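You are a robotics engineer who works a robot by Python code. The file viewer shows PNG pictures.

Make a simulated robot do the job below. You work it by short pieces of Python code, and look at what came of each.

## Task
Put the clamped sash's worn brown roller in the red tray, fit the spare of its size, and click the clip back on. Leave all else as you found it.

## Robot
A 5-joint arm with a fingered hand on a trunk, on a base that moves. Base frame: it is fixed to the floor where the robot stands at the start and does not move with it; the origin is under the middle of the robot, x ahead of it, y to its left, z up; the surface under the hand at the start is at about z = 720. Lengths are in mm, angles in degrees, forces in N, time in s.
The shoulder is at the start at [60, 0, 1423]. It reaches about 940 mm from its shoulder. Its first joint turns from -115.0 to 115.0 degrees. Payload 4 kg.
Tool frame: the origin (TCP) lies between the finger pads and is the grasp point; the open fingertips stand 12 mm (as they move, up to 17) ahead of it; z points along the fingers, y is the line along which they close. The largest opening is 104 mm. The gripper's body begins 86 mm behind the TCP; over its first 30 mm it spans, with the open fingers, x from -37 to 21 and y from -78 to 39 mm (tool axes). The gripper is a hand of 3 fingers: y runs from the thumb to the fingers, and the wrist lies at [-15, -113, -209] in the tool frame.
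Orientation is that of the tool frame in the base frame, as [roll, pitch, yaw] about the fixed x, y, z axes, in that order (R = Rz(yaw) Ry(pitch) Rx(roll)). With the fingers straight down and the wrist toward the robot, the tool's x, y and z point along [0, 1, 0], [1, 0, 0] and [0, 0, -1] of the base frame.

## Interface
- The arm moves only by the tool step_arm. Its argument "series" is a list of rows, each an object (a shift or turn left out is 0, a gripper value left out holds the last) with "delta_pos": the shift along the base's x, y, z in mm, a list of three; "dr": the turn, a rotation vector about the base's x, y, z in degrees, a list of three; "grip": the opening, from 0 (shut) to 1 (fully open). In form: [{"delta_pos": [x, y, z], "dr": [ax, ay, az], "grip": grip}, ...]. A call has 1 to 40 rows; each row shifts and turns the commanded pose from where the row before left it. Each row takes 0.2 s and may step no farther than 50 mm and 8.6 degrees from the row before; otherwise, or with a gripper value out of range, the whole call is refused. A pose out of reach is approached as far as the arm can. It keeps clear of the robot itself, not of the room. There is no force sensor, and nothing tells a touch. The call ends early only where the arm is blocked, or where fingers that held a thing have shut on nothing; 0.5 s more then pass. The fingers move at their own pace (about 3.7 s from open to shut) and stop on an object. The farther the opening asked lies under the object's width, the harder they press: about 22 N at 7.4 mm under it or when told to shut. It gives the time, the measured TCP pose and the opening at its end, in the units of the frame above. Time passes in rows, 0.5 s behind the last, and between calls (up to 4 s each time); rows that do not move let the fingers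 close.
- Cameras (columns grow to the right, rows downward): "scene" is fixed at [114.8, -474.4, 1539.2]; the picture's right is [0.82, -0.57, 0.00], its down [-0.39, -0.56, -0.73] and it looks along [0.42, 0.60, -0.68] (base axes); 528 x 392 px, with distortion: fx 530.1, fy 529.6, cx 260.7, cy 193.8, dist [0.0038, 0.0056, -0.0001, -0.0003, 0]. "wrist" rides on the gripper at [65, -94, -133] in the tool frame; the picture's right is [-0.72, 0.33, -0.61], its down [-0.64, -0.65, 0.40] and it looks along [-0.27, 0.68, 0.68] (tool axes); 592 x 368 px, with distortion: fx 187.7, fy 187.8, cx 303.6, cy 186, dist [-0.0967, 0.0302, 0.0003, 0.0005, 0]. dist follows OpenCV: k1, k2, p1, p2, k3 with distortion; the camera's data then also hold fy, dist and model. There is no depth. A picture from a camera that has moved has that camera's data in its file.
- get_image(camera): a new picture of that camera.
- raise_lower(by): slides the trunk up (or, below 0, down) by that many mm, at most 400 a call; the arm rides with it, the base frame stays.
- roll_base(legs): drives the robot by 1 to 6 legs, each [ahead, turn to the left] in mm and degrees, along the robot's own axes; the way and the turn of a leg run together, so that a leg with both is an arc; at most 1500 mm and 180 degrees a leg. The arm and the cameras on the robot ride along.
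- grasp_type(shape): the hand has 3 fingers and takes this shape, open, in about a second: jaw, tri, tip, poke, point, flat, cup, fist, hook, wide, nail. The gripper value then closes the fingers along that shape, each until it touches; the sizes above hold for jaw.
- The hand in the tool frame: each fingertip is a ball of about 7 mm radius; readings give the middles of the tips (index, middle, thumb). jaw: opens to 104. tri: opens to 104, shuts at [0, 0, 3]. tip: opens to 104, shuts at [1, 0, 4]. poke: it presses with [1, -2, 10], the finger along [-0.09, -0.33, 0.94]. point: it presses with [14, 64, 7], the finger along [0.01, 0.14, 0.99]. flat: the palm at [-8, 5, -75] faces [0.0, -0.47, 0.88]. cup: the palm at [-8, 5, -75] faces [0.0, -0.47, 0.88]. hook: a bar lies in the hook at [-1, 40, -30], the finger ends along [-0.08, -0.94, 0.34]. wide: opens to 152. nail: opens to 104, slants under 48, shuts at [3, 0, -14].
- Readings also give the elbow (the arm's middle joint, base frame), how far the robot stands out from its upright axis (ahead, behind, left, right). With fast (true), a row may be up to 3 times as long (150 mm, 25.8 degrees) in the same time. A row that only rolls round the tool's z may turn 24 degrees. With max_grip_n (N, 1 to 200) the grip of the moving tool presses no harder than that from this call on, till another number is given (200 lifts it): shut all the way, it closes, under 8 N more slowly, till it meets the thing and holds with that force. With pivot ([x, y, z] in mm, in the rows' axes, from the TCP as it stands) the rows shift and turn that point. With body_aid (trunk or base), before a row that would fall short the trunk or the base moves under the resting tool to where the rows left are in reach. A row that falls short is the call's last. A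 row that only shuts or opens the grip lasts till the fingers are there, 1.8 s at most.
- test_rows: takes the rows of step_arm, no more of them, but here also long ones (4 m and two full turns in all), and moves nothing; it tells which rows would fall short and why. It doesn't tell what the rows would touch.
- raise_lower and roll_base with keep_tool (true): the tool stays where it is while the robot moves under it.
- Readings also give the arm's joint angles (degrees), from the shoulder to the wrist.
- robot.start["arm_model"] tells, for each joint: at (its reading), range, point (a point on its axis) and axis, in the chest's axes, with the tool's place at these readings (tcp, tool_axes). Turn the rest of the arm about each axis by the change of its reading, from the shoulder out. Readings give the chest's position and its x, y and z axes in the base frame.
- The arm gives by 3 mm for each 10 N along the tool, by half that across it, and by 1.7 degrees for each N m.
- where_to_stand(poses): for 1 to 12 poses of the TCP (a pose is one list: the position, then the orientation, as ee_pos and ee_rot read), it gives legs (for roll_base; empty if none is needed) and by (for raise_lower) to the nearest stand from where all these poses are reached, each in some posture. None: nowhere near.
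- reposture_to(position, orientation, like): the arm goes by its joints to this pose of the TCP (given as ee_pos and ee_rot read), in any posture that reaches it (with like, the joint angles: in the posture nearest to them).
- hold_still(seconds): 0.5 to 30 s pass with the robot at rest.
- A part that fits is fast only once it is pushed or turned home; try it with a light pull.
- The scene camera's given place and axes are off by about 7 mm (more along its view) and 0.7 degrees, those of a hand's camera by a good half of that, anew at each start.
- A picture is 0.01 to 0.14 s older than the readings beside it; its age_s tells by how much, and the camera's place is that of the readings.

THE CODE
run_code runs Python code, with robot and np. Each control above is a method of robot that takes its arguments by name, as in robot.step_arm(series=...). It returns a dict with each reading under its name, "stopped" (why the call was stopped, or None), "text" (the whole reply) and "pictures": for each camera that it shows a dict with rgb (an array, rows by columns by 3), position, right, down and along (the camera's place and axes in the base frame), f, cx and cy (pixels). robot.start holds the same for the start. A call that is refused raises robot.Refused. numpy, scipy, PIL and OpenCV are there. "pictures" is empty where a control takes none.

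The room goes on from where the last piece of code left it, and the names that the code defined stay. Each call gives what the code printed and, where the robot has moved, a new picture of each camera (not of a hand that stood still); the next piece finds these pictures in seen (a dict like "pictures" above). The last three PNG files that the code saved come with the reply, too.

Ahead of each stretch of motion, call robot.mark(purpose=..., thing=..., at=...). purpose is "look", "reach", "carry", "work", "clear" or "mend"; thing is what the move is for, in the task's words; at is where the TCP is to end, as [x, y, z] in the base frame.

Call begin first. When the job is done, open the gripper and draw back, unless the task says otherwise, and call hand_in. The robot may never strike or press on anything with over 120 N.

Request:
begin()

```text
The code runs in /workdir/runs/start0.
time: 0.0
ee_pos: [280.1, 190.7, 753.4]
ee_rot: [122.8, -5.8, 127.7]
gripper_width: 103.7
shape: jaw
fingertips: [[5.9, 58.6, 2.8], [-10.5, 60.2, 3.7], [0.2, -59.1, 1.9]]
joint angles: [-37.3, 148.4, 0.0, 52.7, 0.0, -115.2, 5.8]
elbow: [176.7, 87.7, 1112.2]
trunk travel left (down, up): [-936.0, 54.0]
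robot x, y, heading: [-2.3, -0.0, -0.0]
stands out: [329.0, 286.0, 326.0, 326.0]
chest position: [-0.4, 0.3, 1423.8]
chest axes: [[1.0, 0.0, 0.0], [0.0, 1.0, -0.0001], [0.0, 0.0001, 1.0]]
at 0 s; pictures: scene, wrist
```

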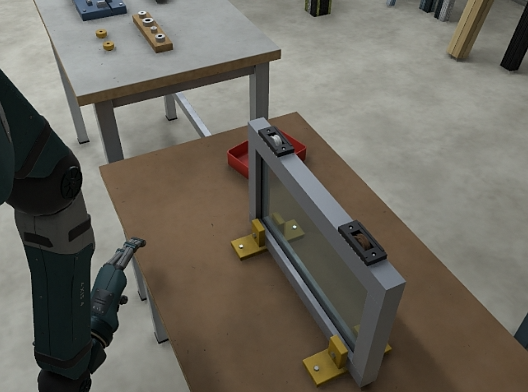

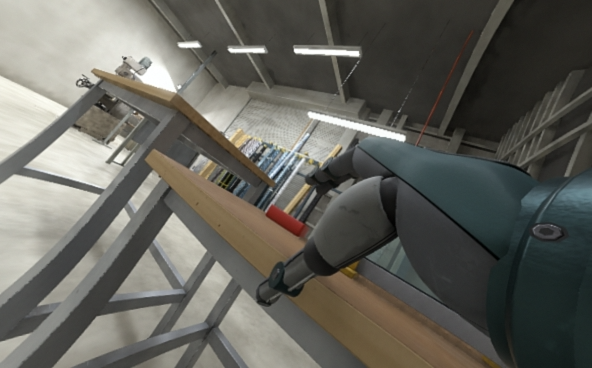

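```python
import json
from PIL import Image
s=robot.start
for k,v in s.items():
    if k!='pictures': print(k, v)
for c,p in s['pictures'].items():
    print(c,{k:v for k,v in p.items() if k!='rgb'})
def crop(rgb,box,scale,name):
    im=Image.fromarray(rgb).crop(box); im=im.resize((int(im.width*scale),int(im.height*scale)),Image.LANCZOS); im.save(name)
rgb=s['pictures']['scene']['rgb']
crop(rgb,(320,200,420,300),9,'a.png')
crop(rgb,(220,100,320,200),9,'b.png')
crop(rgb,(60,0,200,80),8,'c.png')
```

```text
stopped None
text time: 0.0
ee_pos: [280.1, 190.7, 753.4]
ee_rot: [122.8, -5.8, 127.7]
gripper_width: 103.7
shape: jaw
fingertips: [[5.9, 58.6, 2.8], [-10.5, 60.2, 3.7], [0.2, -59.1, 1.9]]
joint angles: [-37.3, 148.4, 0.0, 52.7, 0.0, -115.2, 5.8]
elbow: [176.7, 87.7, 1112.2]
trunk travel left (down, up): [-936.0, 54.0]
robot x, y, heading: [-2.3, -0.0, -0.0]
stands out: [329.0, 286.0, 326.0, 326.0]
chest position: [-0.4, 0.3, 1423.8]
chest axes: [[1.0, 0.0, 0.0], [0.0, 1.0, -0.0001], [0.0, 0.0001, 1.0]]
time 0.0
ee_pos [280.1, 190.7, 753.4]
ee_rot [122.8, -5.8, 127.7]
gripper_width 103.7
shape jaw
fingertips [[5.9, 58.6, 2.8], [-10.5, 60.2, 3.7], [0.2, -59.1, 1.9]]
joint angles [-37.3, 148.4, 0.0, 52.7, 0.0, -115.2, 5.8]
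elbow [176.7, 87.7, 1112.2]
trunk travel left (down, up) [-936.0, 54.0]
robot x, y, heading [-2.3, -0.0, -0.0]
stands out [329.0, 286.0, 326.0, 326.0]
chest position [-0.4, 0.3, 1423.8]
chest axes [[1.0, 0.0, 0.0], [0.0, 1.0, -0.0001], [0.0, 0.0001, 1.0]]
arm_model {'at': [-37.31, 148.42, 0.0, 52.65, 0.0, -115.17, 5.76], 'range': [[-112.0, 112.0], [-18.0, 155.0], [0.0, 0.0], [2.0, 147.0], [0.0, 0.0], [-115.0, 115.0], [-172.0, 172.0]], 'point': [[60.0, -0.2, -99.9], [60.0, -0.2, 0.1], [102.4, 32.2, -86.7], [176.0, 88.3, -308.6], [171.3, 84.7, -427.9], [102.4, 32.2, -653.0], [157.9, 74.5, -648.0]], 'axis': [[0.0, 0.0001, -1.0], [-0.6062, 0.7953, 0.0001], [0.0, 0.0, 0.0], [-0.6062, 0.7953, 0.0001], [0.0, 0.0, 0.0], [-0.6062, 0.7953, 0.0001], [0.7933, 0.6046, 0.0715]], 'slides': [False, False, False, False, False, False, False], 'tcp': [279.7, 190.7, -669.7], 'tool_axes': [[-0.6088, 0.787, 0.1003], [0.4809, 0.2656, 0.8356], [0.6309, 0.5569, -0.5402]]}
scene {'position': array([ 114.8, -474.4, 1539.2]), 'right': array([ 0.8213, -0.5704,  0.    ]), 'down': array([-0.3876, -0.5581, -0.7337]), 'along': array([ 0.4185,  0.6026, -0.6795]), 'f': 530.1, 'cx': 260.7, 'cy': 193.8, 'fy': 529.6, 'dist': array([ 0.0038,  0.0056, -0.0001, -0.0003,  0.    ]), 'model': 'radial', 'age_s': 0.062}
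wrist {'position': array([112.1, 143.1, 752.9]), 'right': array([ 0.2069, -0.8219,  0.5308]), 'down': array([ 0.3315, -0.4516, -0.8284]), 'along': array([0.9205, 0.3473, 0.1791]), 'f': 187.7, 'cx': 303.6, 'cy': 186.0, 'fy': 187.8, 'dist': array([-0.0967,  0.0302,  0.0003,  0.0005,  0.    ]), 'model': 'radial', 'age_s': 0.053}
at 0 s; pictures: a.png, b.png, c.png
```

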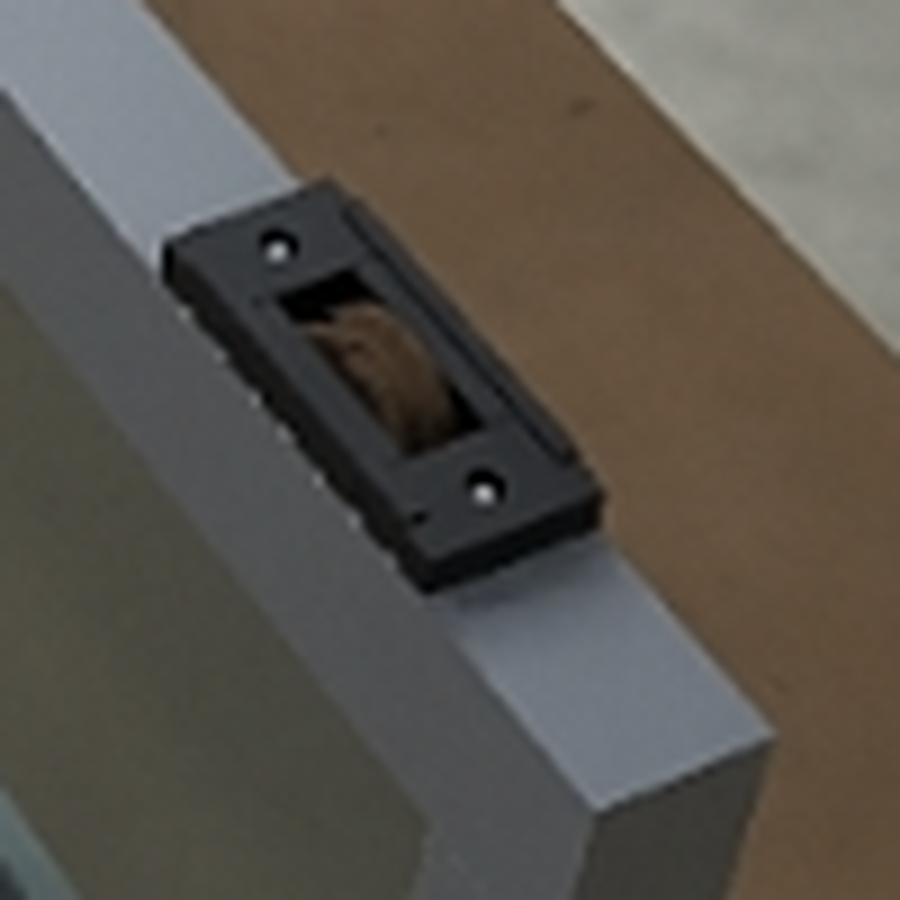

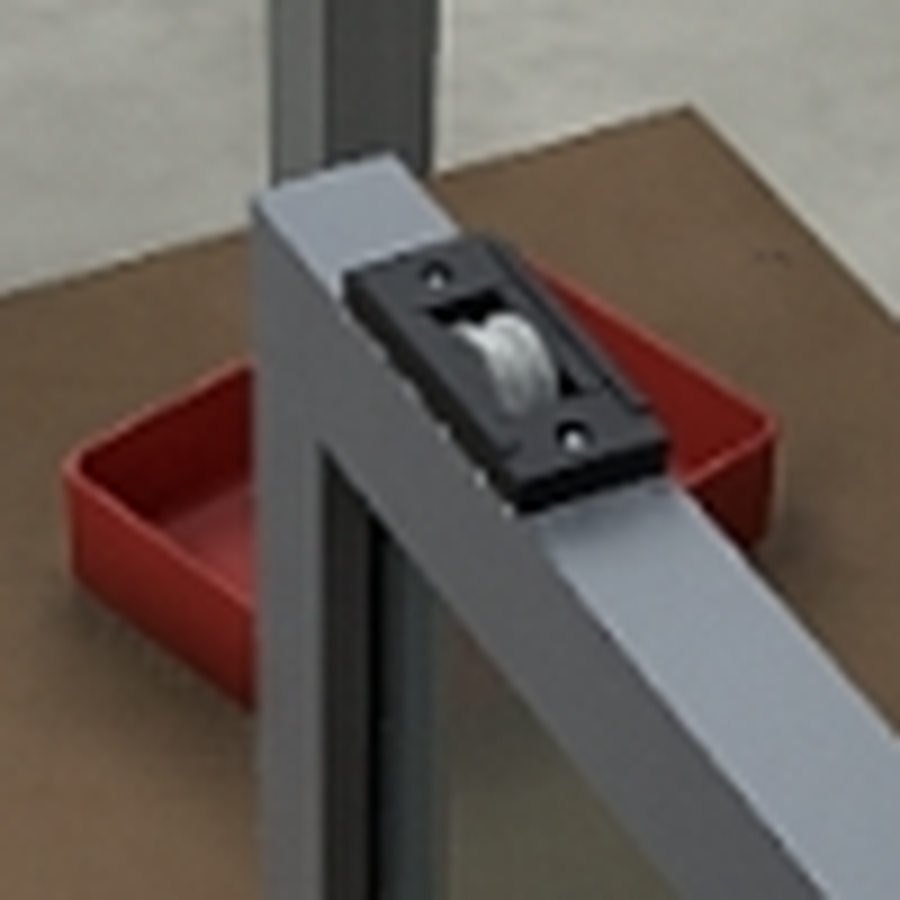

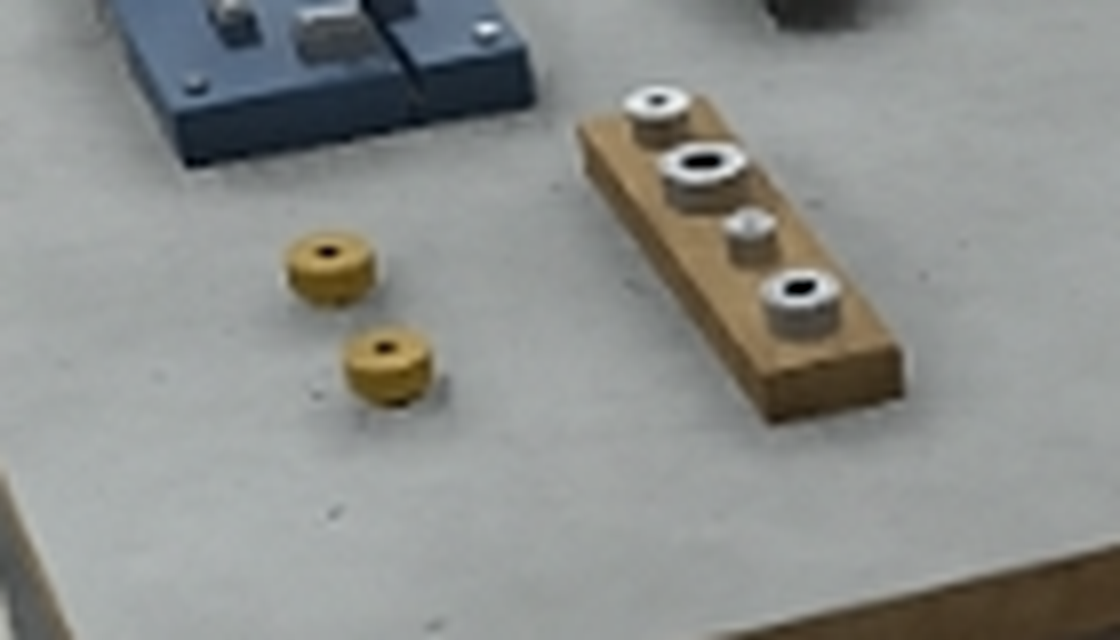

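```python
import cv2
from scipy.spatial.transform import Rotation as Rot
def Kof(p): return np.array([[p['f'],0,p['cx']],[0,p.get('fy',p['f']),p['cy']],[0,0,1.]])
def ray(p,u,v):
    x=cv2.undistortPointsIter(np.array([[[u,v]]],float),Kof(p),np.array(p['dist'],float),None,None,(3,100,1e-9))[0,0]
    d=x[0]*np.array(p['right'])+x[1]*np.array(p['down'])+np.array(p['along'])
    return np.array(p['position'],float),d/np.linalg.norm(d)
def onz(p,u,v,z):
    o,d=ray(p,u,v); return o+d*(z-o[2])/d[2]
def proj(p,X):
    X=np.atleast_2d(np.array(X,float))
    R=np.array([p['right'],p['down'],p['along']]); Y=(X-p['position'])@R.T
    return cv2.projectPoints(Y,np.zeros(3),np.zeros(3),Kof(p),np.array(p['dist'],float))[0][:,0]
def tri(obs):
    A=np.zeros((3,3));b=np.zeros(3)
    for p,u,v in obs:
        o,d=ray(p,u,v);M=np.eye(3)-np.outer(d,d);A+=M;b+=M@o
    X=np.linalg.solve(A,b)
    return X,[np.round(proj(p,X)[0]-[u,v],1) for p,u,v in obs]
np.set_printoptions(precision=2,suppress=True)
S0=s['pictures']['scene'];W0=s['pictures']['wrist']
crop(S0['rgb'],(0,0,528,392),3,'a.png')
crop(W0['rgb'],(0,0,592,368),2.7,'b.png')
crop(S0['rgb'],(220,180,420,392),6,'c.png')
for n,uv in dict(tl=(99.5,167),tr=(297,112),bl=(190,391),br=(527,351),sashfoot=(361,388),clamp1=(317,385),clamp2=(240,260),tray=(229,165)).items(): print(n,onz(S0,*uv,720))
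for z in (950,1000,1020,1050): print(z,onz(S0,386,290,z),onz(S0,405.5,281.5,z),onz(S0,248,122,z),onz(S0,263,117,z))
```

```text
tl [355.2  551.07 720.  ]
tr [888.3  465.67 720.  ]
bl [256.58 -69.38 720.  ]
br [ 768.39 -336.46  720.  ]
sashfoot [ 487.78 -223.75  720.  ]
clamp1 [ 432.2  -178.88  720.  ]
clamp2 [473.82 115.25 720.  ]
tray [614.91 379.96 720.  ]
950 [ 507.88 -208.76  950.  ] [ 540.45 -213.69  950.  ] [573.3  228.44 950.  ] [606.49 225.76 950.  ]
1000 [ 474.52 -231.3  1000.  ] [ 504.33 -235.82 1000.  ] [ 534.39  168.8  1000.  ] [ 564.77  166.34 1000.  ]
1020 [ 461.18 -240.32 1020.  ] [ 489.88 -244.67 1020.  ] [ 518.83  144.94 1020.  ] [ 548.08  142.58 1020.  ]
1050 [ 441.16 -253.85 1050.  ] [ 468.21 -257.94 1050.  ] [ 495.48  109.15 1050.  ] [ 523.04  106.93 1050.  ]
at 0 s; pictures: a.png, b.png, c.png
```

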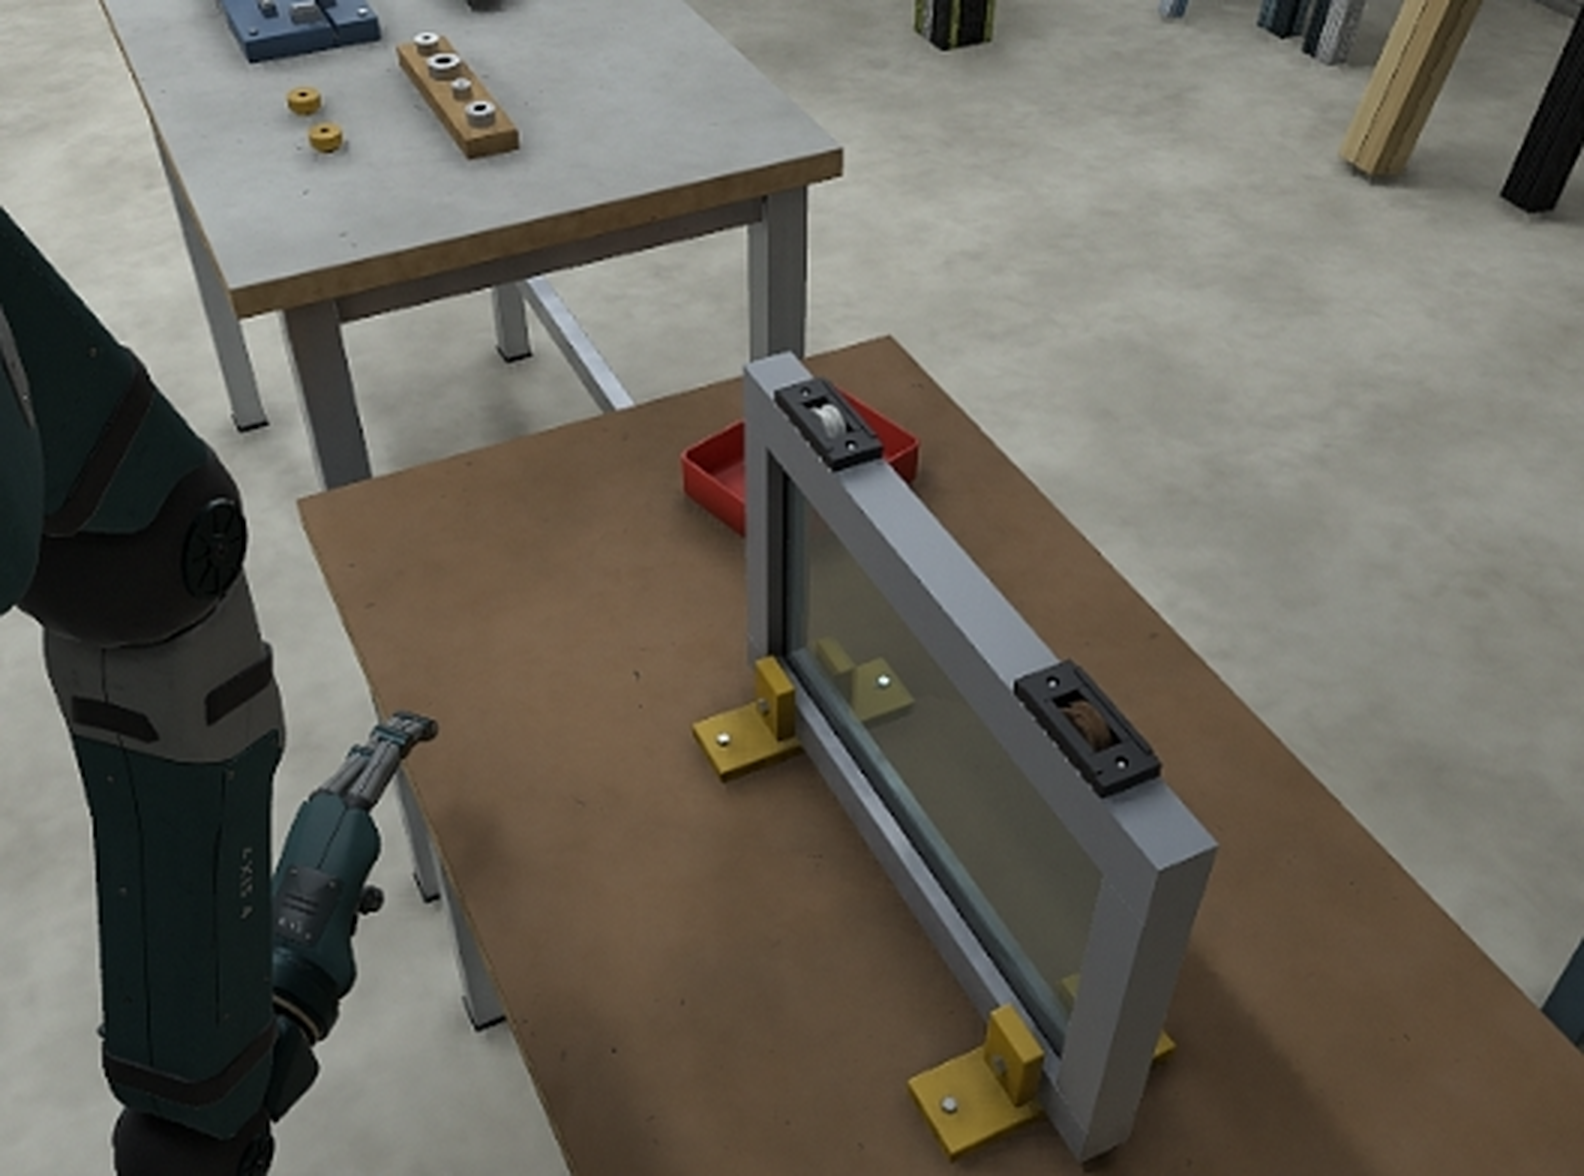

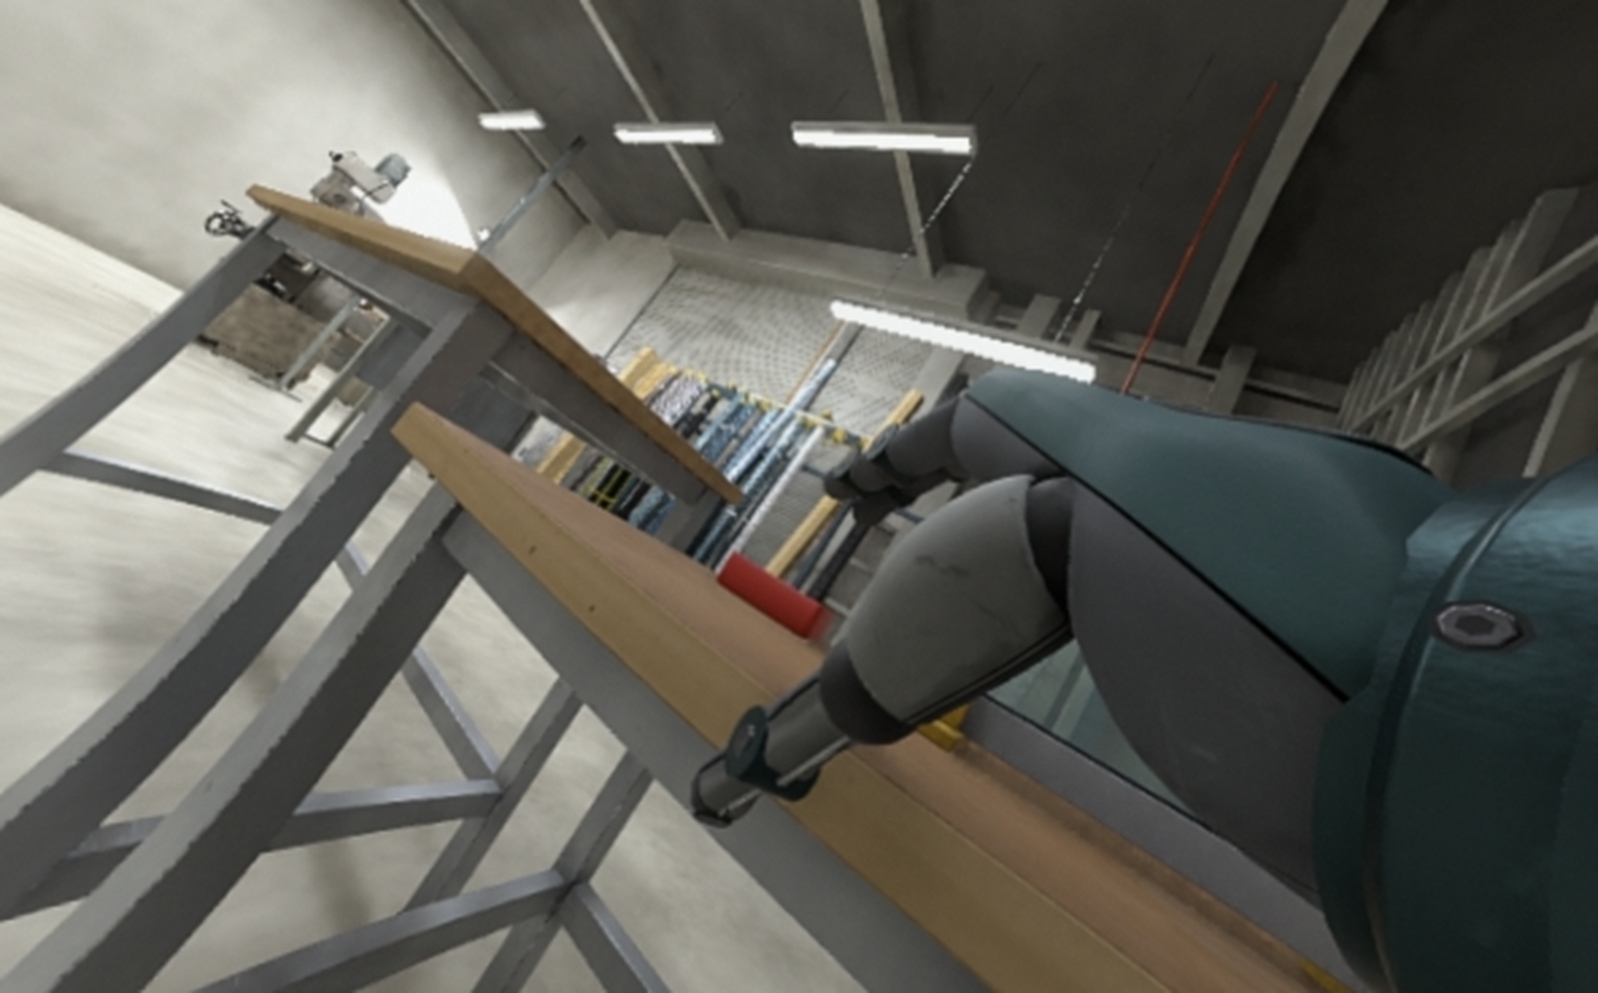

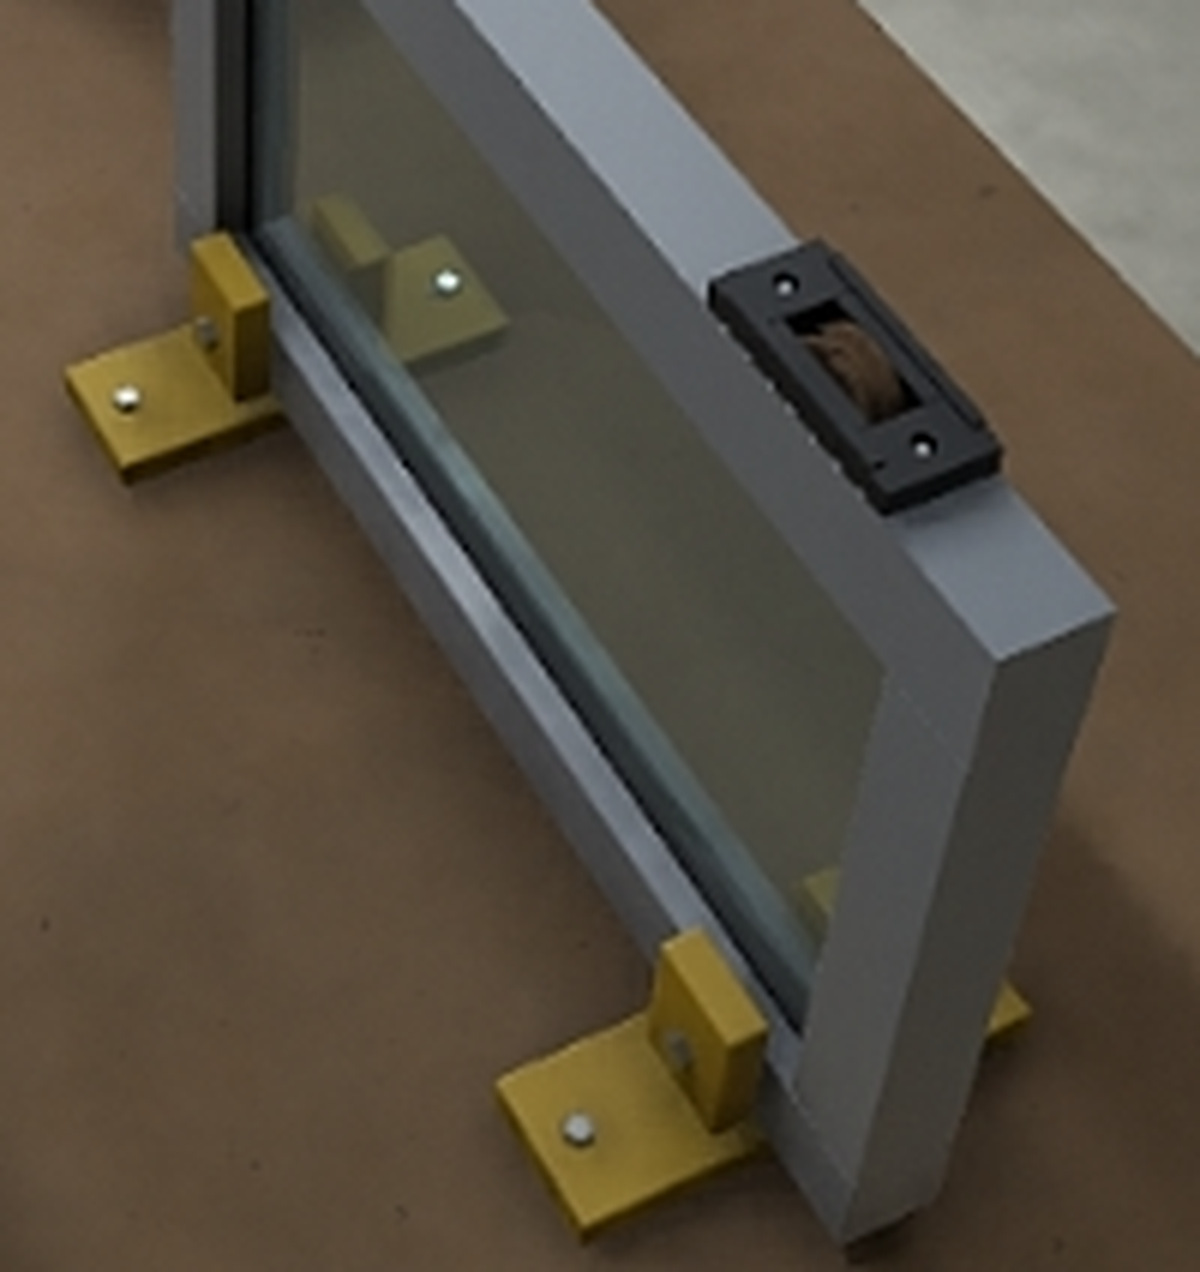

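```python
from scipy.optimize import least_squares
from scipy.interpolate import PchipInterpolator, CubicSpline
AM=s['arm_model']
def fk_chest(q):
    R=np.eye(3);t=np.zeros(3);pts=[]
    for i in range(7):
        a=np.array(AM['axis'][i]);p=np.array(AM['point'][i]);pts.append(R@p+t)
        if np.linalg.norm(a)<.5: continue
        Ri=Rot.from_rotvec(a/np.linalg.norm(a)*np.radians(q[i]-AM['at'][i])).as_matrix()
        t=t+R@(p-Ri@p);R=R@Ri
    return R@np.array(AM['tcp'])+t,R@np.array(AM['tool_axes']).T,pts
cur=s
def Rof(r): return Rot.from_euler('xyz',r['ee_rot'],degrees=True).as_matrix()
def shoulder(r=None):
    r=r or cur; return np.array(r['chest position'])+np.array(r['chest axes']).T@np.array([60,-0.2,0])
AX=np.array(AM['tool_axes'])@np.array(AM['axis'][6]);AX/=np.linalg.norm(AX)
WR=np.array(AM['tool_axes'])@(np.array(AM['point'][5])-np.array(AM['tcp']))
print(AX,WR)
RD=np.array([[0,1,0],[1,0,0],[0,0,-1.]])
def Rz(a): return Rot.from_euler('z',a,degrees=True).as_matrix()
def Ry(a): return Rot.from_euler('y',a,degrees=True).as_matrix()
def Rx(a): return Rot.from_euler('x',a,degrees=True).as_matrix()
def orient(P,lean,roll,sh=None):
    # lean>0: fingers tilted outward; roll about the wrist axis
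    sh=shoulder() if sh is None else sh
    R0=Ry(-lean)@RD@Rot.from_rotvec(AX*np.radians(roll)).as_matrix()
    off=-(R0@WR)[1]
    d=np.array(P[:2])-sh[:2]
    az=np.degrees(np.arctan2(d[1],d[0])-np.arcsin(off/np.linalg.norm(d)))
    return Rz(az)@R0
def state(r=None):
    r=r or cur;P=np.array(r['ee_pos']);R=Rof(r)
    f=lambda x:Rot.from_matrix(orient(P,x[0],x[1],shoulder(r))@R.T).as_rotvec()
    o=least_squares(f,[10,r['joint angles'][6]]);return np.r_[P,o.x]
print(state(), Rof(s).T)
def ik(P,R,r=None):
    r=r or cur;C=np.array(r['chest axes']).T;c=np.array(r['chest position'])
    def f(x):
        p,M,_=fk_chest([x[0],x[1],0,x[2],0,x[3],x[4]])
        return np.r_[C@p+c-P,200*Rot.from_matrix(C@M@R.T).as_rotvec()]
    o=least_squares(f,[0,70,100,-30,0]);return o.x,np.linalg.norm(o.fun)
def plan(wps,v=35,w=6.5,grip=None,start=None,minrows=2,ease=True):
    st=state() if start is None else np.array(start,float)
    W=np.vstack([st]+[np.array(x,float) for x in wps])
    d=np.maximum(np.linalg.norm(np.diff(W[:,:3],axis=0),axis=1)/v,np.linalg.norm(np.diff(W[:,3:],axis=0),axis=1)/w)+1e-6
    T=np.r_[0,np.cumsum(d)];sp=PchipInterpolator(T,W)
    tt=np.linspace(0,T[-1],300);X=sp(tt);Rs=Rot.from_matrix([orient(x[:3],x[3],x[4]) for x in X])
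    c=np.r_[0,np.cumsum(np.maximum(np.linalg.norm(np.diff(X[:,:3],axis=0),axis=1)/v,np.degrees((Rs[1:]*Rs[:-1].inv()).magnitude())/w)+1e-9)]
    n=max(minrows,int(np.ceil(c[-1]+(2 if ease and c[-1]>3 else 0))))
    wt=np.ones(n)
    if ease and c[-1]>3: wt[0]=wt[-1]=.33;wt[1]=wt[-2]=.67
    X=sp(np.interp(np.r_[0,np.cumsum(wt)]/wt.sum()*c[-1],c,tt))
    rows=[];Rp=orient(st[:3],st[3],st[4]) 
    for i in range(1,len(X)):
        R=orient(X[i,:3],X[i,3],X[i,4])
        row=dict(delta_pos=(X[i,:3]-X[i-1,:3]).tolist(),dr=np.degrees(Rot.from_matrix(R@Rp.T).as_rotvec()).tolist())
        if grip is not None: row['grip']=float(grip)
        rows.append(row);Rp=R
    return rows,X
def show(r):
    print('t',r['time'],'pos',r['ee_pos'],'rot',r['ee_rot'],'w',r['gripper_width'],'stopped',r['stopped'],'q',r['joint angles'],'base',r['robot x, y, heading'],'chest',r['chest position'],'tips',r['fingertips'])
rows,X=plan([[330,120,960,30,3],[455,-135,1110,0,0]],v=42,w=7.5)
for x in X: print(x,ik(x[:3],orient(x[:3],x[3],x[4])))
print(robot.test_rows(series=rows)['text'])
```

```text
[0.  0.6 0.8] [ -15.12 -113.41 -209.15]
[280.1  190.7  753.4   57.18   5.81] [[-0.61  0.79  0.1 ]
 [ 0.48  0.26  0.84]
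 [ 0.63  0.56 -0.54]]
[280.1  190.7  753.4   57.18   5.81] (array([ -37.17,  148.65,   52.13, -114.97,    5.81]), np.float64(0.006398651604239204))
[281.94 189.16 766.24  55.64   5.65] (array([ -36.73,  144.14,   60.51, -117.29,    5.65]), np.float64(0.006154443750220923))
[286.01 185.04 792.12  52.52   5.33] (array([ -35.64,  136.59,   74.19, -120.31,    5.32]), np.float64(0.005660340806156699))
[292.91 176.56 830.16  47.88   4.84] (array([ -33.56,  127.26,   90.36, -122.51,    4.84]), np.float64(0.004937953885604049))
[300.9  165.32 867.25  43.21   4.36] (array([ -30.91,  118.97,  103.74, -122.92,    4.35]), np.float64(0.004253605371034984))
[310.15 151.31 903.09  38.48   3.87] (array([ -27.69,  111.01,  115.28, -121.78,    3.86]), np.float64(0.003635491973000245))
[320.97 134.31 937.14  33.62   3.37] (array([ -23.83,  102.91,  125.36, -118.89,    3.37]), np.float64(0.0031218540327797896))
[333.81 113.85 968.46  28.58   2.86] (array([ -19.27,   94.23,  133.94, -113.75,    2.85]), np.float64(0.0027651452825226764))
[347.75  89.57 996.41  23.84   2.37] (array([ -14.1 ,   85.21,  140.7 , -106.75,    2.37]), np.float64(0.0025787270534019))
[ 362.15   62.3  1021.21   19.53    1.94] (array([ -8.59,  75.88, 145.61, -98.03,   1.94]), np.float64(0.002565049014514939))
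[ 376.95   32.77 1043.01   15.59    1.54] (array([ -2.99,  66.41, 148.65, -87.66,   1.54]), np.float64(0.0027168381421018325))
[ 392.06    1.47 1061.93   11.96    1.18] (array([  2.5 ,  57.35, 149.77, -76.09,   1.18]), np.float64(0.0030070890522310677))
[ 407.46  -31.22 1078.06    8.61    0.85] (array([  7.72,  49.5 , 149.01, -64.12,   0.84]), np.float64(0.0033963472704812633))
[ 423.11  -65.03 1091.43    5.51    0.54] (array([ 12.56,  43.5 , 146.53, -52.54,   0.54]), np.float64(0.003841967443925602))
[ 438.97  -99.69 1102.07    2.65    0.26] (array([ 16.97,  39.61, 142.59, -41.86,   0.26]), np.float64(0.004306035465259827))
[ 449.69 -123.29 1107.68    0.85    0.08] (array([ 19.68,  38.14, 139.29, -35.29,   0.08]), np.float64(0.004612536360610826))
[ 455. -135. 1110.    0.   -0.] (array([ 20.94,  37.73, 137.48, -32.22,  -0.  ]), np.float64(0.004759778379747626))
would fall short: row 1, 2, 3, 4, 5, 6, 7, 8, 9, 10, 11, 12, 13, 14, 15, 16 (row 1: joint 4 at its end (1 is at the shoulder); short by 13.0 mm and 1.0 degrees; another posture of the arm reaches the last pose; with body_aid the robot looks for a place from which the rows are in reach)
fingertips at the last pose, as now bent (base frame): [[511.0, -150.0, 1106.0], [506.0, -166.0, 1105.0], [399.0, -114.0, 1108.0]]
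at 0 s; pictures: scene, wrist
```

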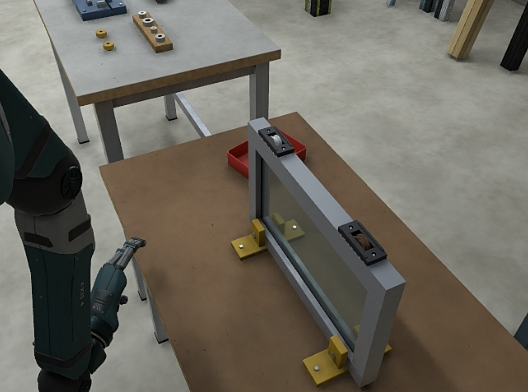

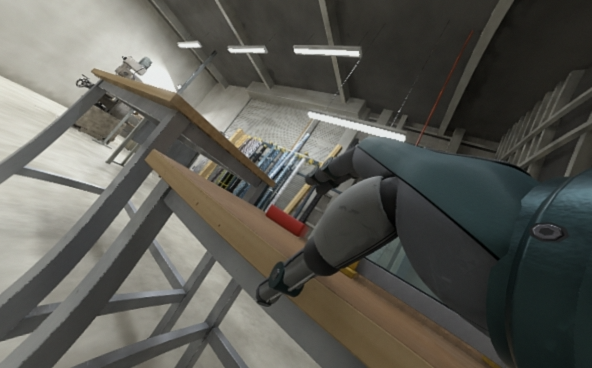

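```python
def check(X):
    for x in X: print(x,ik(x[:3],orient(x[:3],x[3],x[4]))[0])
rows,X=plan([[320,170,850,33,4],[400,50,1020,10,2],[455,-135,1100,0,0]],v=42,w=7.5)
check(X)
print(robot.test_rows(series=rows)['text'])
```

```text
[280.1  190.7  753.4   57.18   5.81] [ -37.17  148.65   52.13 -114.97    5.81]
[283.26 190.41 761.48  54.79   5.64] [ -36.78  144.24   59.94 -115.97    5.63]
[289.93 188.61 778.26  49.96   5.29] [ -35.77  136.62   72.88 -116.47    5.28]
[300.78 183.15 804.86  42.87   4.76] [ -33.78  126.66   88.46 -114.99    4.76]
[313.48 174.64 834.94  35.94   4.23] [ -31.21  116.99  101.77 -111.7     4.23]
[328.85 162.53 870.26  29.55   3.72] [ -27.93  106.95  113.58 -107.08    3.72]
[343.98 145.49 904.66  24.43   3.33] [ -24.     97.78  122.84 -102.06    3.33]
[358.69 125.09 937.38  20.09   2.99] [-19.68  88.97 130.23 -96.29   2.99]
[373.13 101.94 968.34  16.26   2.68] [-15.08  80.18 136.06 -89.51   2.67]
[387.4   76.02 997.11  12.81   2.34] [-10.22  71.42 140.36 -81.6    2.34]
[ 401.47   46.7  1022.46    9.68    1.95] [ -5.05  63.09 142.99 -72.77   1.95]
[ 414.52   14.06 1044.07    6.91    1.54] [  0.34  55.72 144.05 -63.68   1.54]
[ 426.22  -20.85 1062.7     4.53    1.14] [  5.74  49.53 143.81 -54.87   1.14]
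[ 436.8   -57.56 1078.3     2.57    0.75] [ 11.04  44.76 142.41 -46.74   0.75]
[ 446.36  -95.71 1090.78    1.05    0.37] [ 16.13  41.51 140.03 -39.58   0.37]
[ 452.25 -121.93 1097.33    0.29    0.12] [ 19.39  40.17 137.98 -35.44   0.12]
[ 455. -135. 1100.   -0.   -0.] [ 20.94  39.74 136.86 -33.61  -0.  ]
would fall short: row 1, 2, 3, 4, 5, 6, 7, 8, 9, 10, 11, 12, 13, 14, 15, 16 (row 1: joint 4 at its end (1 is at the shoulder); short by 8.0 mm and 2.0 degrees; another posture of the arm reaches the last pose; with body_aid the robot looks for a place from which the rows are in reach)
fingertips at the last pose, as now bent (base frame): [[511.0, -150.0, 1097.0], [506.0, -166.0, 1096.0], [400.0, -114.0, 1098.0]]
at 0 s; pictures: scene, wrist
```

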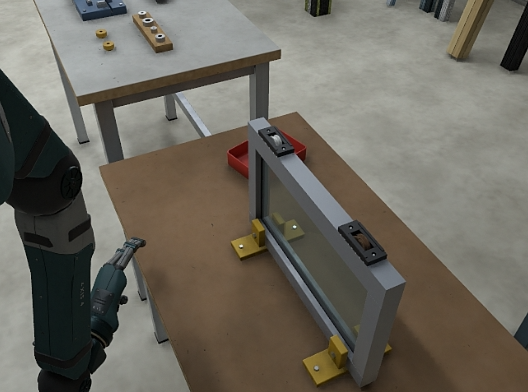

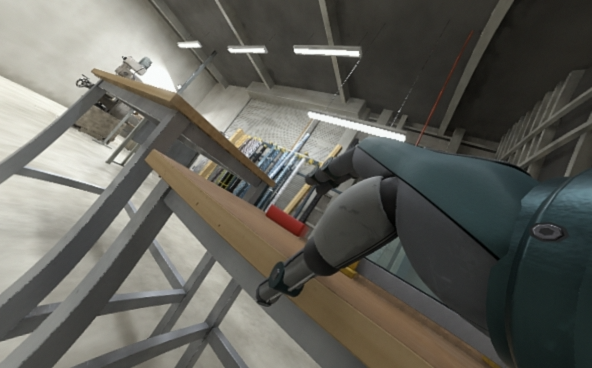

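```python
def fkw(x,r=None):
    r=r or cur;C=np.array(r['chest axes']).T;c=np.array(r['chest position'])
    p,M,_=fk_chest([x[0],x[1],0,x[2],0,x[3],x[4]]);return C@p+c,C@M
def q5(r=None):
    q=(r or cur)['joint angles'];return np.array([q[0],q[1],q[3],q[5],q[6]])
def planq(Qs,v=42,w=7.5,grip=None):
    W=np.vstack([q5()]+list(Qs));T=np.r_[0,np.cumsum(np.linalg.norm(np.diff(W,axis=0),axis=1))]
    sp=PchipInterpolator(T,W);tt=np.linspace(0,T[-1],200);F=[fkw(x) for x in sp(tt)]
    P=np.array([f[0] for f in F]);Rs=Rot.from_matrix([f[1] for f in F])
    c=np.r_[0,np.cumsum(np.maximum.reduce([np.linalg.norm(np.diff(P,axis=0),axis=1)/v,np.degrees((Rs[1:]*Rs[:-1].inv()).magnitude())/w,np.abs(np.diff(sp(tt),axis=0)).max(1)/12]))]
    n=int(np.ceil(c[-1]+2));wt=np.ones(n);wt[0]=wt[-1]=.33;wt[1]=wt[-2]=.67
    F=[fkw(x) for x in sp(np.interp(np.r_[0,np.cumsum(wt)]/wt.sum()*c[-1],c,tt))]
    rows=[dict(delta_pos=(b[0]-a[0]).tolist(),dr=np.degrees(Rot.from_matrix(b[1]@a[1].T).as_rotvec()).tolist()) for a,b in zip(F,F[1:])]
    return rows,F
rows,F=planq([[-33,122,92,-108,4],[-20,88,130,-91,3],[-5,62,142,-70,1.5]])
for p,R in F: print(p,'thumb',p+R@[0,-60,2],'cam',p+R@[65,-94,-133],'fing',p+R@[0,60,4])
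print(robot.test_rows(series=rows)['text'])
```

```text
[279.26 190.87 754.19] thumb [251.64 176.07 702.98] cam [110.57 143.01 754.06] fing [310.66 209.01 802.16]
[281.5  191.61 754.87] thumb [252.64 175.76 704.67] cam [112.75 144.21 759.79] fing [314.06 210.73 801.67]
[286.99 192.46 758.29] thumb [255.58 174.61 710.34] cam [118.36 146.9  773.66] fing [321.97 213.37 802.51]
[297.28 192.02 768.98] thumb [261.97 171.72 724.88] cam [129.59 151.31 800.13] fing [335.9  215.06 808.9 ]
[309.55 189.61 787.26] thumb [270.39 167.6  747.43] cam [143.91 155.84 833.85] fing [351.74 213.99 822.49]
[322.07 184.22 813.29] thumb [279.15 161.35 778.08] cam [159.79 159.12 874.8 ] fing [367.71 209.07 843.53]
[329.48 170.17 843.1 ] thumb [282.47 147.52 813.41] cam [172.72 156.79 920.53] fing [378.83 194.37 867.5 ]
[335.29 151.49 876.28] thumb [284.54 130.35 852.15] cam [185.83 151.4  967.99] fing [387.96 173.79 894.85]
[344.86 133.43 909.74] thumb [291.36 114.78 889.89] cam [ 202.46  145.72 1011.32] fing [399.96 152.93 923.86]
[361.94 117.36 941.18] thumb [306.63 101.73 923.82] cam [ 224.77  140.3  1047.98] fing [418.65 133.66 952.74]
[378.27  96.63 970.19] thumb [321.38  84.6  955.25] cam [ 247.33  130.71 1081.73] fing [436.39 109.12 979.27]
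[393.39  72.39 997.11] thumb [335.28  64.4  984.33] cam [ 269.34  117.36 1112.6 ] fing [ 452.55   80.68 1004.  ]
[ 403.72   55.3  1014.23] thumb [ 345.08   50.08 1002.51] cam [ 284.07  107.   1131.52] fing [ 463.33   60.72 1020.04]
[ 409.03   46.8  1022.45] thumb [ 350.21   42.94 1011.11] cam [ 291.36  101.59 1140.34] fing [ 468.79   50.83 1027.87]
would fall short: row 2, 3, 4, 5, 6, 7, 8, 9, 10, 11, 12, 13 (row 2: the arm would meet the robot's body; short by 7.0 mm and 4.0 degrees; another posture of the arm reaches the last pose; with body_aid the robot looks for a place from which the rows are in reach)
fingertips at the last pose, as now bent (base frame): [[467.0, 57.0, 1027.0], [469.0, 40.0, 1026.0], [352.0, 43.0, 1010.0]]
at 0 s; pictures: scene, wrist
```

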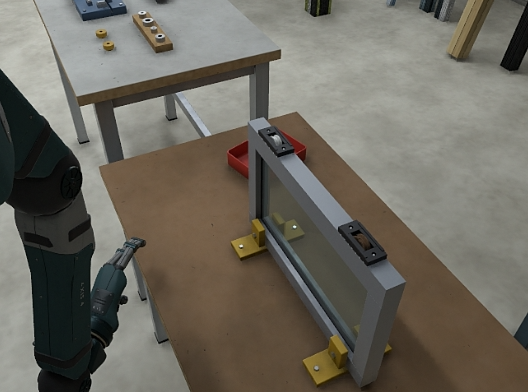

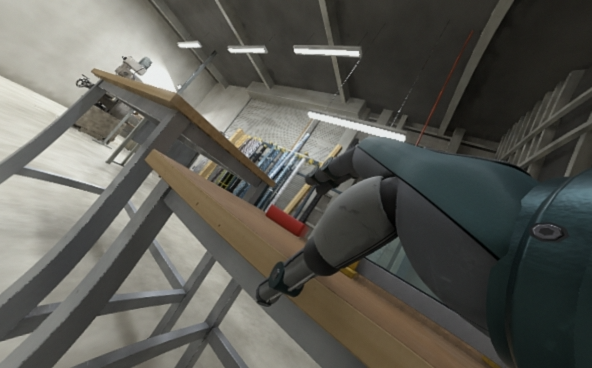

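```python
for Q in ([[-35,120,82,-110,4],[-20,84,124,-88,3],[-5,60,140,-64,1.5]],[[-36,118,78,-110,4],[-22,82,120,-85,3],[-5,58,140,-62,1.5]]):
    rows,F=planq(Q)
    for p,R in F: print(p,'thumb',p+R@[0,-60,2],'wrist',p+R@WR,'fing',p+R@[0,60,4])
    print(robot.test_rows(series=rows)['text'])
```

```text
[279.26 190.87 754.19] thumb [251.64 176.07 702.98] wrist [101.97  32.38 770.9 ] fing [310.66 209.01 802.16]
[288.66 197.8  759.42] thumb [261.05 182.85 708.25] wrist [111.29  39.46 776.61] fing [320.06 216.08 807.34]
[307.79 211.14 770.87] thumb [280.02 195.8  719.91] wrist [130.02  53.46 789.92] fing [339.35 229.77 818.55]
[336.3  228.73 790.37] thumb [307.81 212.64 740.03] wrist [157.43  72.99 814.51] fing [368.56 248.   837.31]
[364.18 242.57 813.44] thumb [334.33 225.55 764.21] wrist [183.84  90.07 845.82] fing [397.77 262.64 859.1 ]
[389.87 250.99 841.11] thumb [357.83 232.85 793.69] wrist [208.12 103.33 885.74] fing [425.56 271.98 884.71]
[409.11 242.77 868.18] thumb [372.7  223.37 824.57] wrist [225.99 105.84 935.6 ] fing [448.97 264.64 907.54]
[417.53 222.13 887.65] thumb [376.29 202.29 848.79] wrist [235.11  99.26 979.61] fing [461.91 244.   921.83]
[420.59 197.01 905.8 ] thumb [374.86 177.7  872.04] wrist [ 241.43   89.65 1020.72] fing [469.11 217.93 934.51]
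[422.   169.33 926.92] thumb [372.22 151.57 898.45] wrist [ 248.39   78.64 1062.8 ] fing [474.18 188.31 950.02]
[426.35 141.45 953.35] thumb [373.32 126.2  929.7 ] wrist [ 259.1    67.3  1106.19] fing [481.39 157.57 971.41]
[428.24 111.5  977.84] thumb [372.52  99.46 959.01] wrist [ 269.31   53.7  1145.87] fing [485.56 124.11 990.93]
[ 426.12   79.84 1000.11] thumb [368.3   71.63 986.17] wrist [ 277.82   37.69 1181.94] fing [ 485.09   88.37 1008.17]
[ 423.26   58.42 1014.54] thumb [ 364.44   53.06 1003.77] wrist [ 282.88   25.93 1204.45] fing [ 482.94   63.99 1019.38]
[ 421.64   47.9  1021.65] thumb [ 362.46   44.01 1012.37] wrist [ 285.25   19.86 1215.15] fing [ 481.55   51.95 1024.98]
would fall short: row 1, 2, 3, 4, 5, 6, 7, 8, 9, 10, 11, 12, 13, 14 (row 1: the arm would meet the robot's body; short by 3.0 mm and 0.0 degrees; another posture of the arm reaches the last pose; with body_aid the robot looks for a place from which the rows are in reach)
fingertips at the last pose, as now bent (base frame): [[479.0, 58.0, 1025.0], [482.0, 41.0, 1024.0], [364.0, 44.0, 1012.0]]
[279.26 190.87 754.19] thumb [251.64 176.07 702.98] wrist [101.97  32.38 770.9 ] fing [310.66 209.01 802.16]
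[288.9  198.09 759.56] thumb [261.61 183.43 708.14] wrist [111.46  39.61 774.75] fing [319.99 216.11 807.78]
[308.34 212.45 771.08] thumb [281.63 197.98 719.3 ] wrist [130.58  54.1  783.7 ] fing [338.9  230.27 819.71]
[337.01 232.93 789.91] thumb [310.9  218.61 737.78] wrist [158.65  75.09 800.1 ] fing [367.02 250.59 838.94]
[365.17 251.94 810.93] thumb [339.3  237.56 758.69] wrist [186.    94.99 820.6 ] fing [394.96 269.64 860.07]
[392.54 268.93 834.54] thumb [366.44 254.22 782.51] wrist [212.34 113.3  846.19] fing [422.58 286.9  883.44]
[418.44 282.79 861.57] thumb [391.39 267.37 810.24] wrist [237.01 129.13 878.94] fing [449.41 301.37 909.64]
[443.22 284.36 890.88] thumb [412.65 267.25 842.13] wrist [259.27 137.08 926.95] fing [477.59 304.36 936.  ]
[456.07 266.71 907.98] thumb [420.23 248.02 863.58] wrist [270.45 131.08 971.05] fing [495.44 287.86 948.21]
[460.45 242.23 919.96] thumb [419.6  222.89 880.45] wrist [ 275.98  120.19 1008.86] fing [504.53 263.6  954.83]
[460.35 214.11 932.79] thumb [414.83 195.07 898.6 ] wrist [ 279.8   107.24 1045.96] fing [508.72 234.78 961.95]
[458.63 183.15 951.1 ] thumb [408.92 165.44 922.47] wrist [ 284.36   92.86 1086.42] fing [510.75 202.05 974.38]
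[456.71 150.25 973.65] thumb [403.59 134.98 950.21] wrist [ 289.81   76.89 1127.24] fing [511.83 166.37 991.5 ]
[451.1  116.04 993.47] thumb [395.28 104.01 974.94] wrist [ 292.89   59.01 1162.43] fing [ 508.49  128.62 1006.25]
[ 441.73   81.85 1011.88] thumb [383.89  73.66 998.05] wrist [ 293.71   40.05 1194.02] fing [ 500.73   90.36 1019.83]
[ 433.43   59.39 1023.84] thumb [ 374.61   54.03 1013.07] wrist [ 293.05   26.98 1213.77] fing [ 493.11   64.95 1028.67]
[ 428.76   48.53 1029.68] thumb [ 369.58   44.64 1020.4 ] wrist [ 292.37   20.48 1223.18] fing [ 488.67   52.58 1033.01]
would fall short: row 2, 3, 4, 5, 6, 7, 8, 9, 10, 11, 12, 13, 14, 15, 16 (row 2: the arm would meet the robot's body; short by 27.0 mm and 1.0 degrees; another posture of the arm reaches the last pose; with body_aid the robot looks for a place from which the rows are in reach)
fingertips at the last pose, as now bent (base frame): [[487.0, 58.0, 1033.0], [489.0, 42.0, 1031.0], [371.0, 45.0, 1019.0]]
at 0 s; pictures: scene, wrist
```

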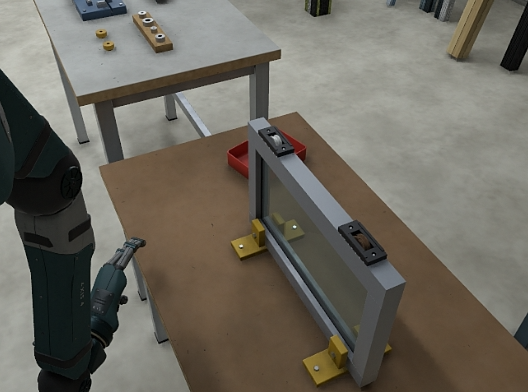

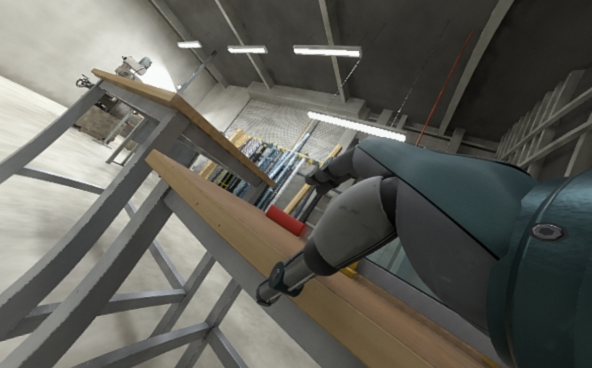

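```python
def rowq(a,b):
    A=fkw(a);B=fkw(b)
    return dict(delta_pos=(B[0]-A[0]).tolist(),dr=np.degrees(Rot.from_matrix(B[1]@A[1].T).as_rotvec()).tolist())
q0=q5()
for d in ([0,0,0,0,0],[3,0,0,0,0],[-3,0,0,0,0],[0,-3,0,0,0],[0,0,3,0,0],[0,0,-3,0,0],[0,0,0,5,0],[0,0,0,0,5],[0,0,0,0,-5],[0,-5,8,2,0],[0,-10,16,3,0],[0,-20,30,5,0],[0,-30,40,5,0]):
    print(d,robot.test_rows(series=[rowq(q0,q0+d)])['text'].split('\n')[0])
print(robot.test_rows(series=[dict(delta_pos=[0,0,40])]))
P=[455,-135,1100];R=orient(P,0,0)
print(robot.where_to_stand(poses=[P+Rot.from_matrix(R).as_euler('xyz',degrees=True).tolist()]))
```

```text
[0, 0, 0, 0, 0] every row is in reach
[3, 0, 0, 0, 0] every row is in reach
[-3, 0, 0, 0, 0] every row is in reach
[0, -3, 0, 0, 0] would fall short: row 1 (row 1: the arm would meet the robot's body; short by 18.0 mm and 1.0 degrees; no clear posture reaches the last pose from here; with body_aid the robot looks for a place from which the rows are in reach)
[0, 0, 3, 0, 0] every row is in reach
[0, 0, -3, 0, 0] every row is in reach
[0, 0, 0, 5, 0] every row is in reach
[0, 0, 0, 0, 5] every row is in reach
[0, 0, 0, 0, -5] every row is in reach
[0, -5, 8, 2, 0] would fall short: row 1 (row 1: the arm would meet the robot's body; short by 4.0 mm and 3.0 degrees; no clear posture reaches the last pose from here; with body_aid the robot looks for a place from which the rows are in reach)
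[0, -10, 16, 3, 0] would fall short: row 1 (row 1: the arm would meet the robot's body; short by 10.0 mm and 7.0 degrees; no clear posture reaches the last pose from here; with body_aid the robot looks for a place from which the rows are in reach)
[0, -20, 30, 5, 0] would fall short: row 1 (row 1: the arm would meet the robot's body; short by 37.0 mm and 14.0 degrees; no clear posture reaches the last pose from here; with body_aid the robot looks for a place from which the rows are in reach)
[0, -30, 40, 5, 0] would fall short: row 1 (row 1: joint 4 at its end (1 is at the shoulder); short by 95.0 mm and 14.0 degrees; another posture of the arm reaches the last pose; with body_aid the robot looks for a place from which the rows are in reach)
{'stopped': None, 'text': 'would fall short: row 1 (row 1: joint 4 at its end (1 is at the shoulder); short by 40.0 mm and 0.0 degrees; no clear posture reaches the last pose from here; with body_aid the robot looks for a place from which the rows are in reach)\nfingertips at the last pose, as now bent (base frame): [[306.0, 213.0, 841.0], [317.0, 200.0, 839.0], [253.0, 176.0, 743.0]]', 'would fall short': 'row 1 (row 1: joint 4 at its end (1 is at the shoulder); short by 40.0 mm and 0.0 degrees; no clear posture reaches the last pose from here; with body_aid the robot looks for a place from which the rows are in reach)', 'fingertips at the last pose, as now bent (base frame)': [[306.0, 213.0, 841.0], [317.0, 200.0, 839.0], [253.0, 176.0, 743.0]], 'pictures': {}}
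{'stopped': None, 'text': 'legs: []\nby: 0.0', 'legs': [], 'by': 0.0, 'pictures': {}}
at 0 s; pictures: scene, wrist
```

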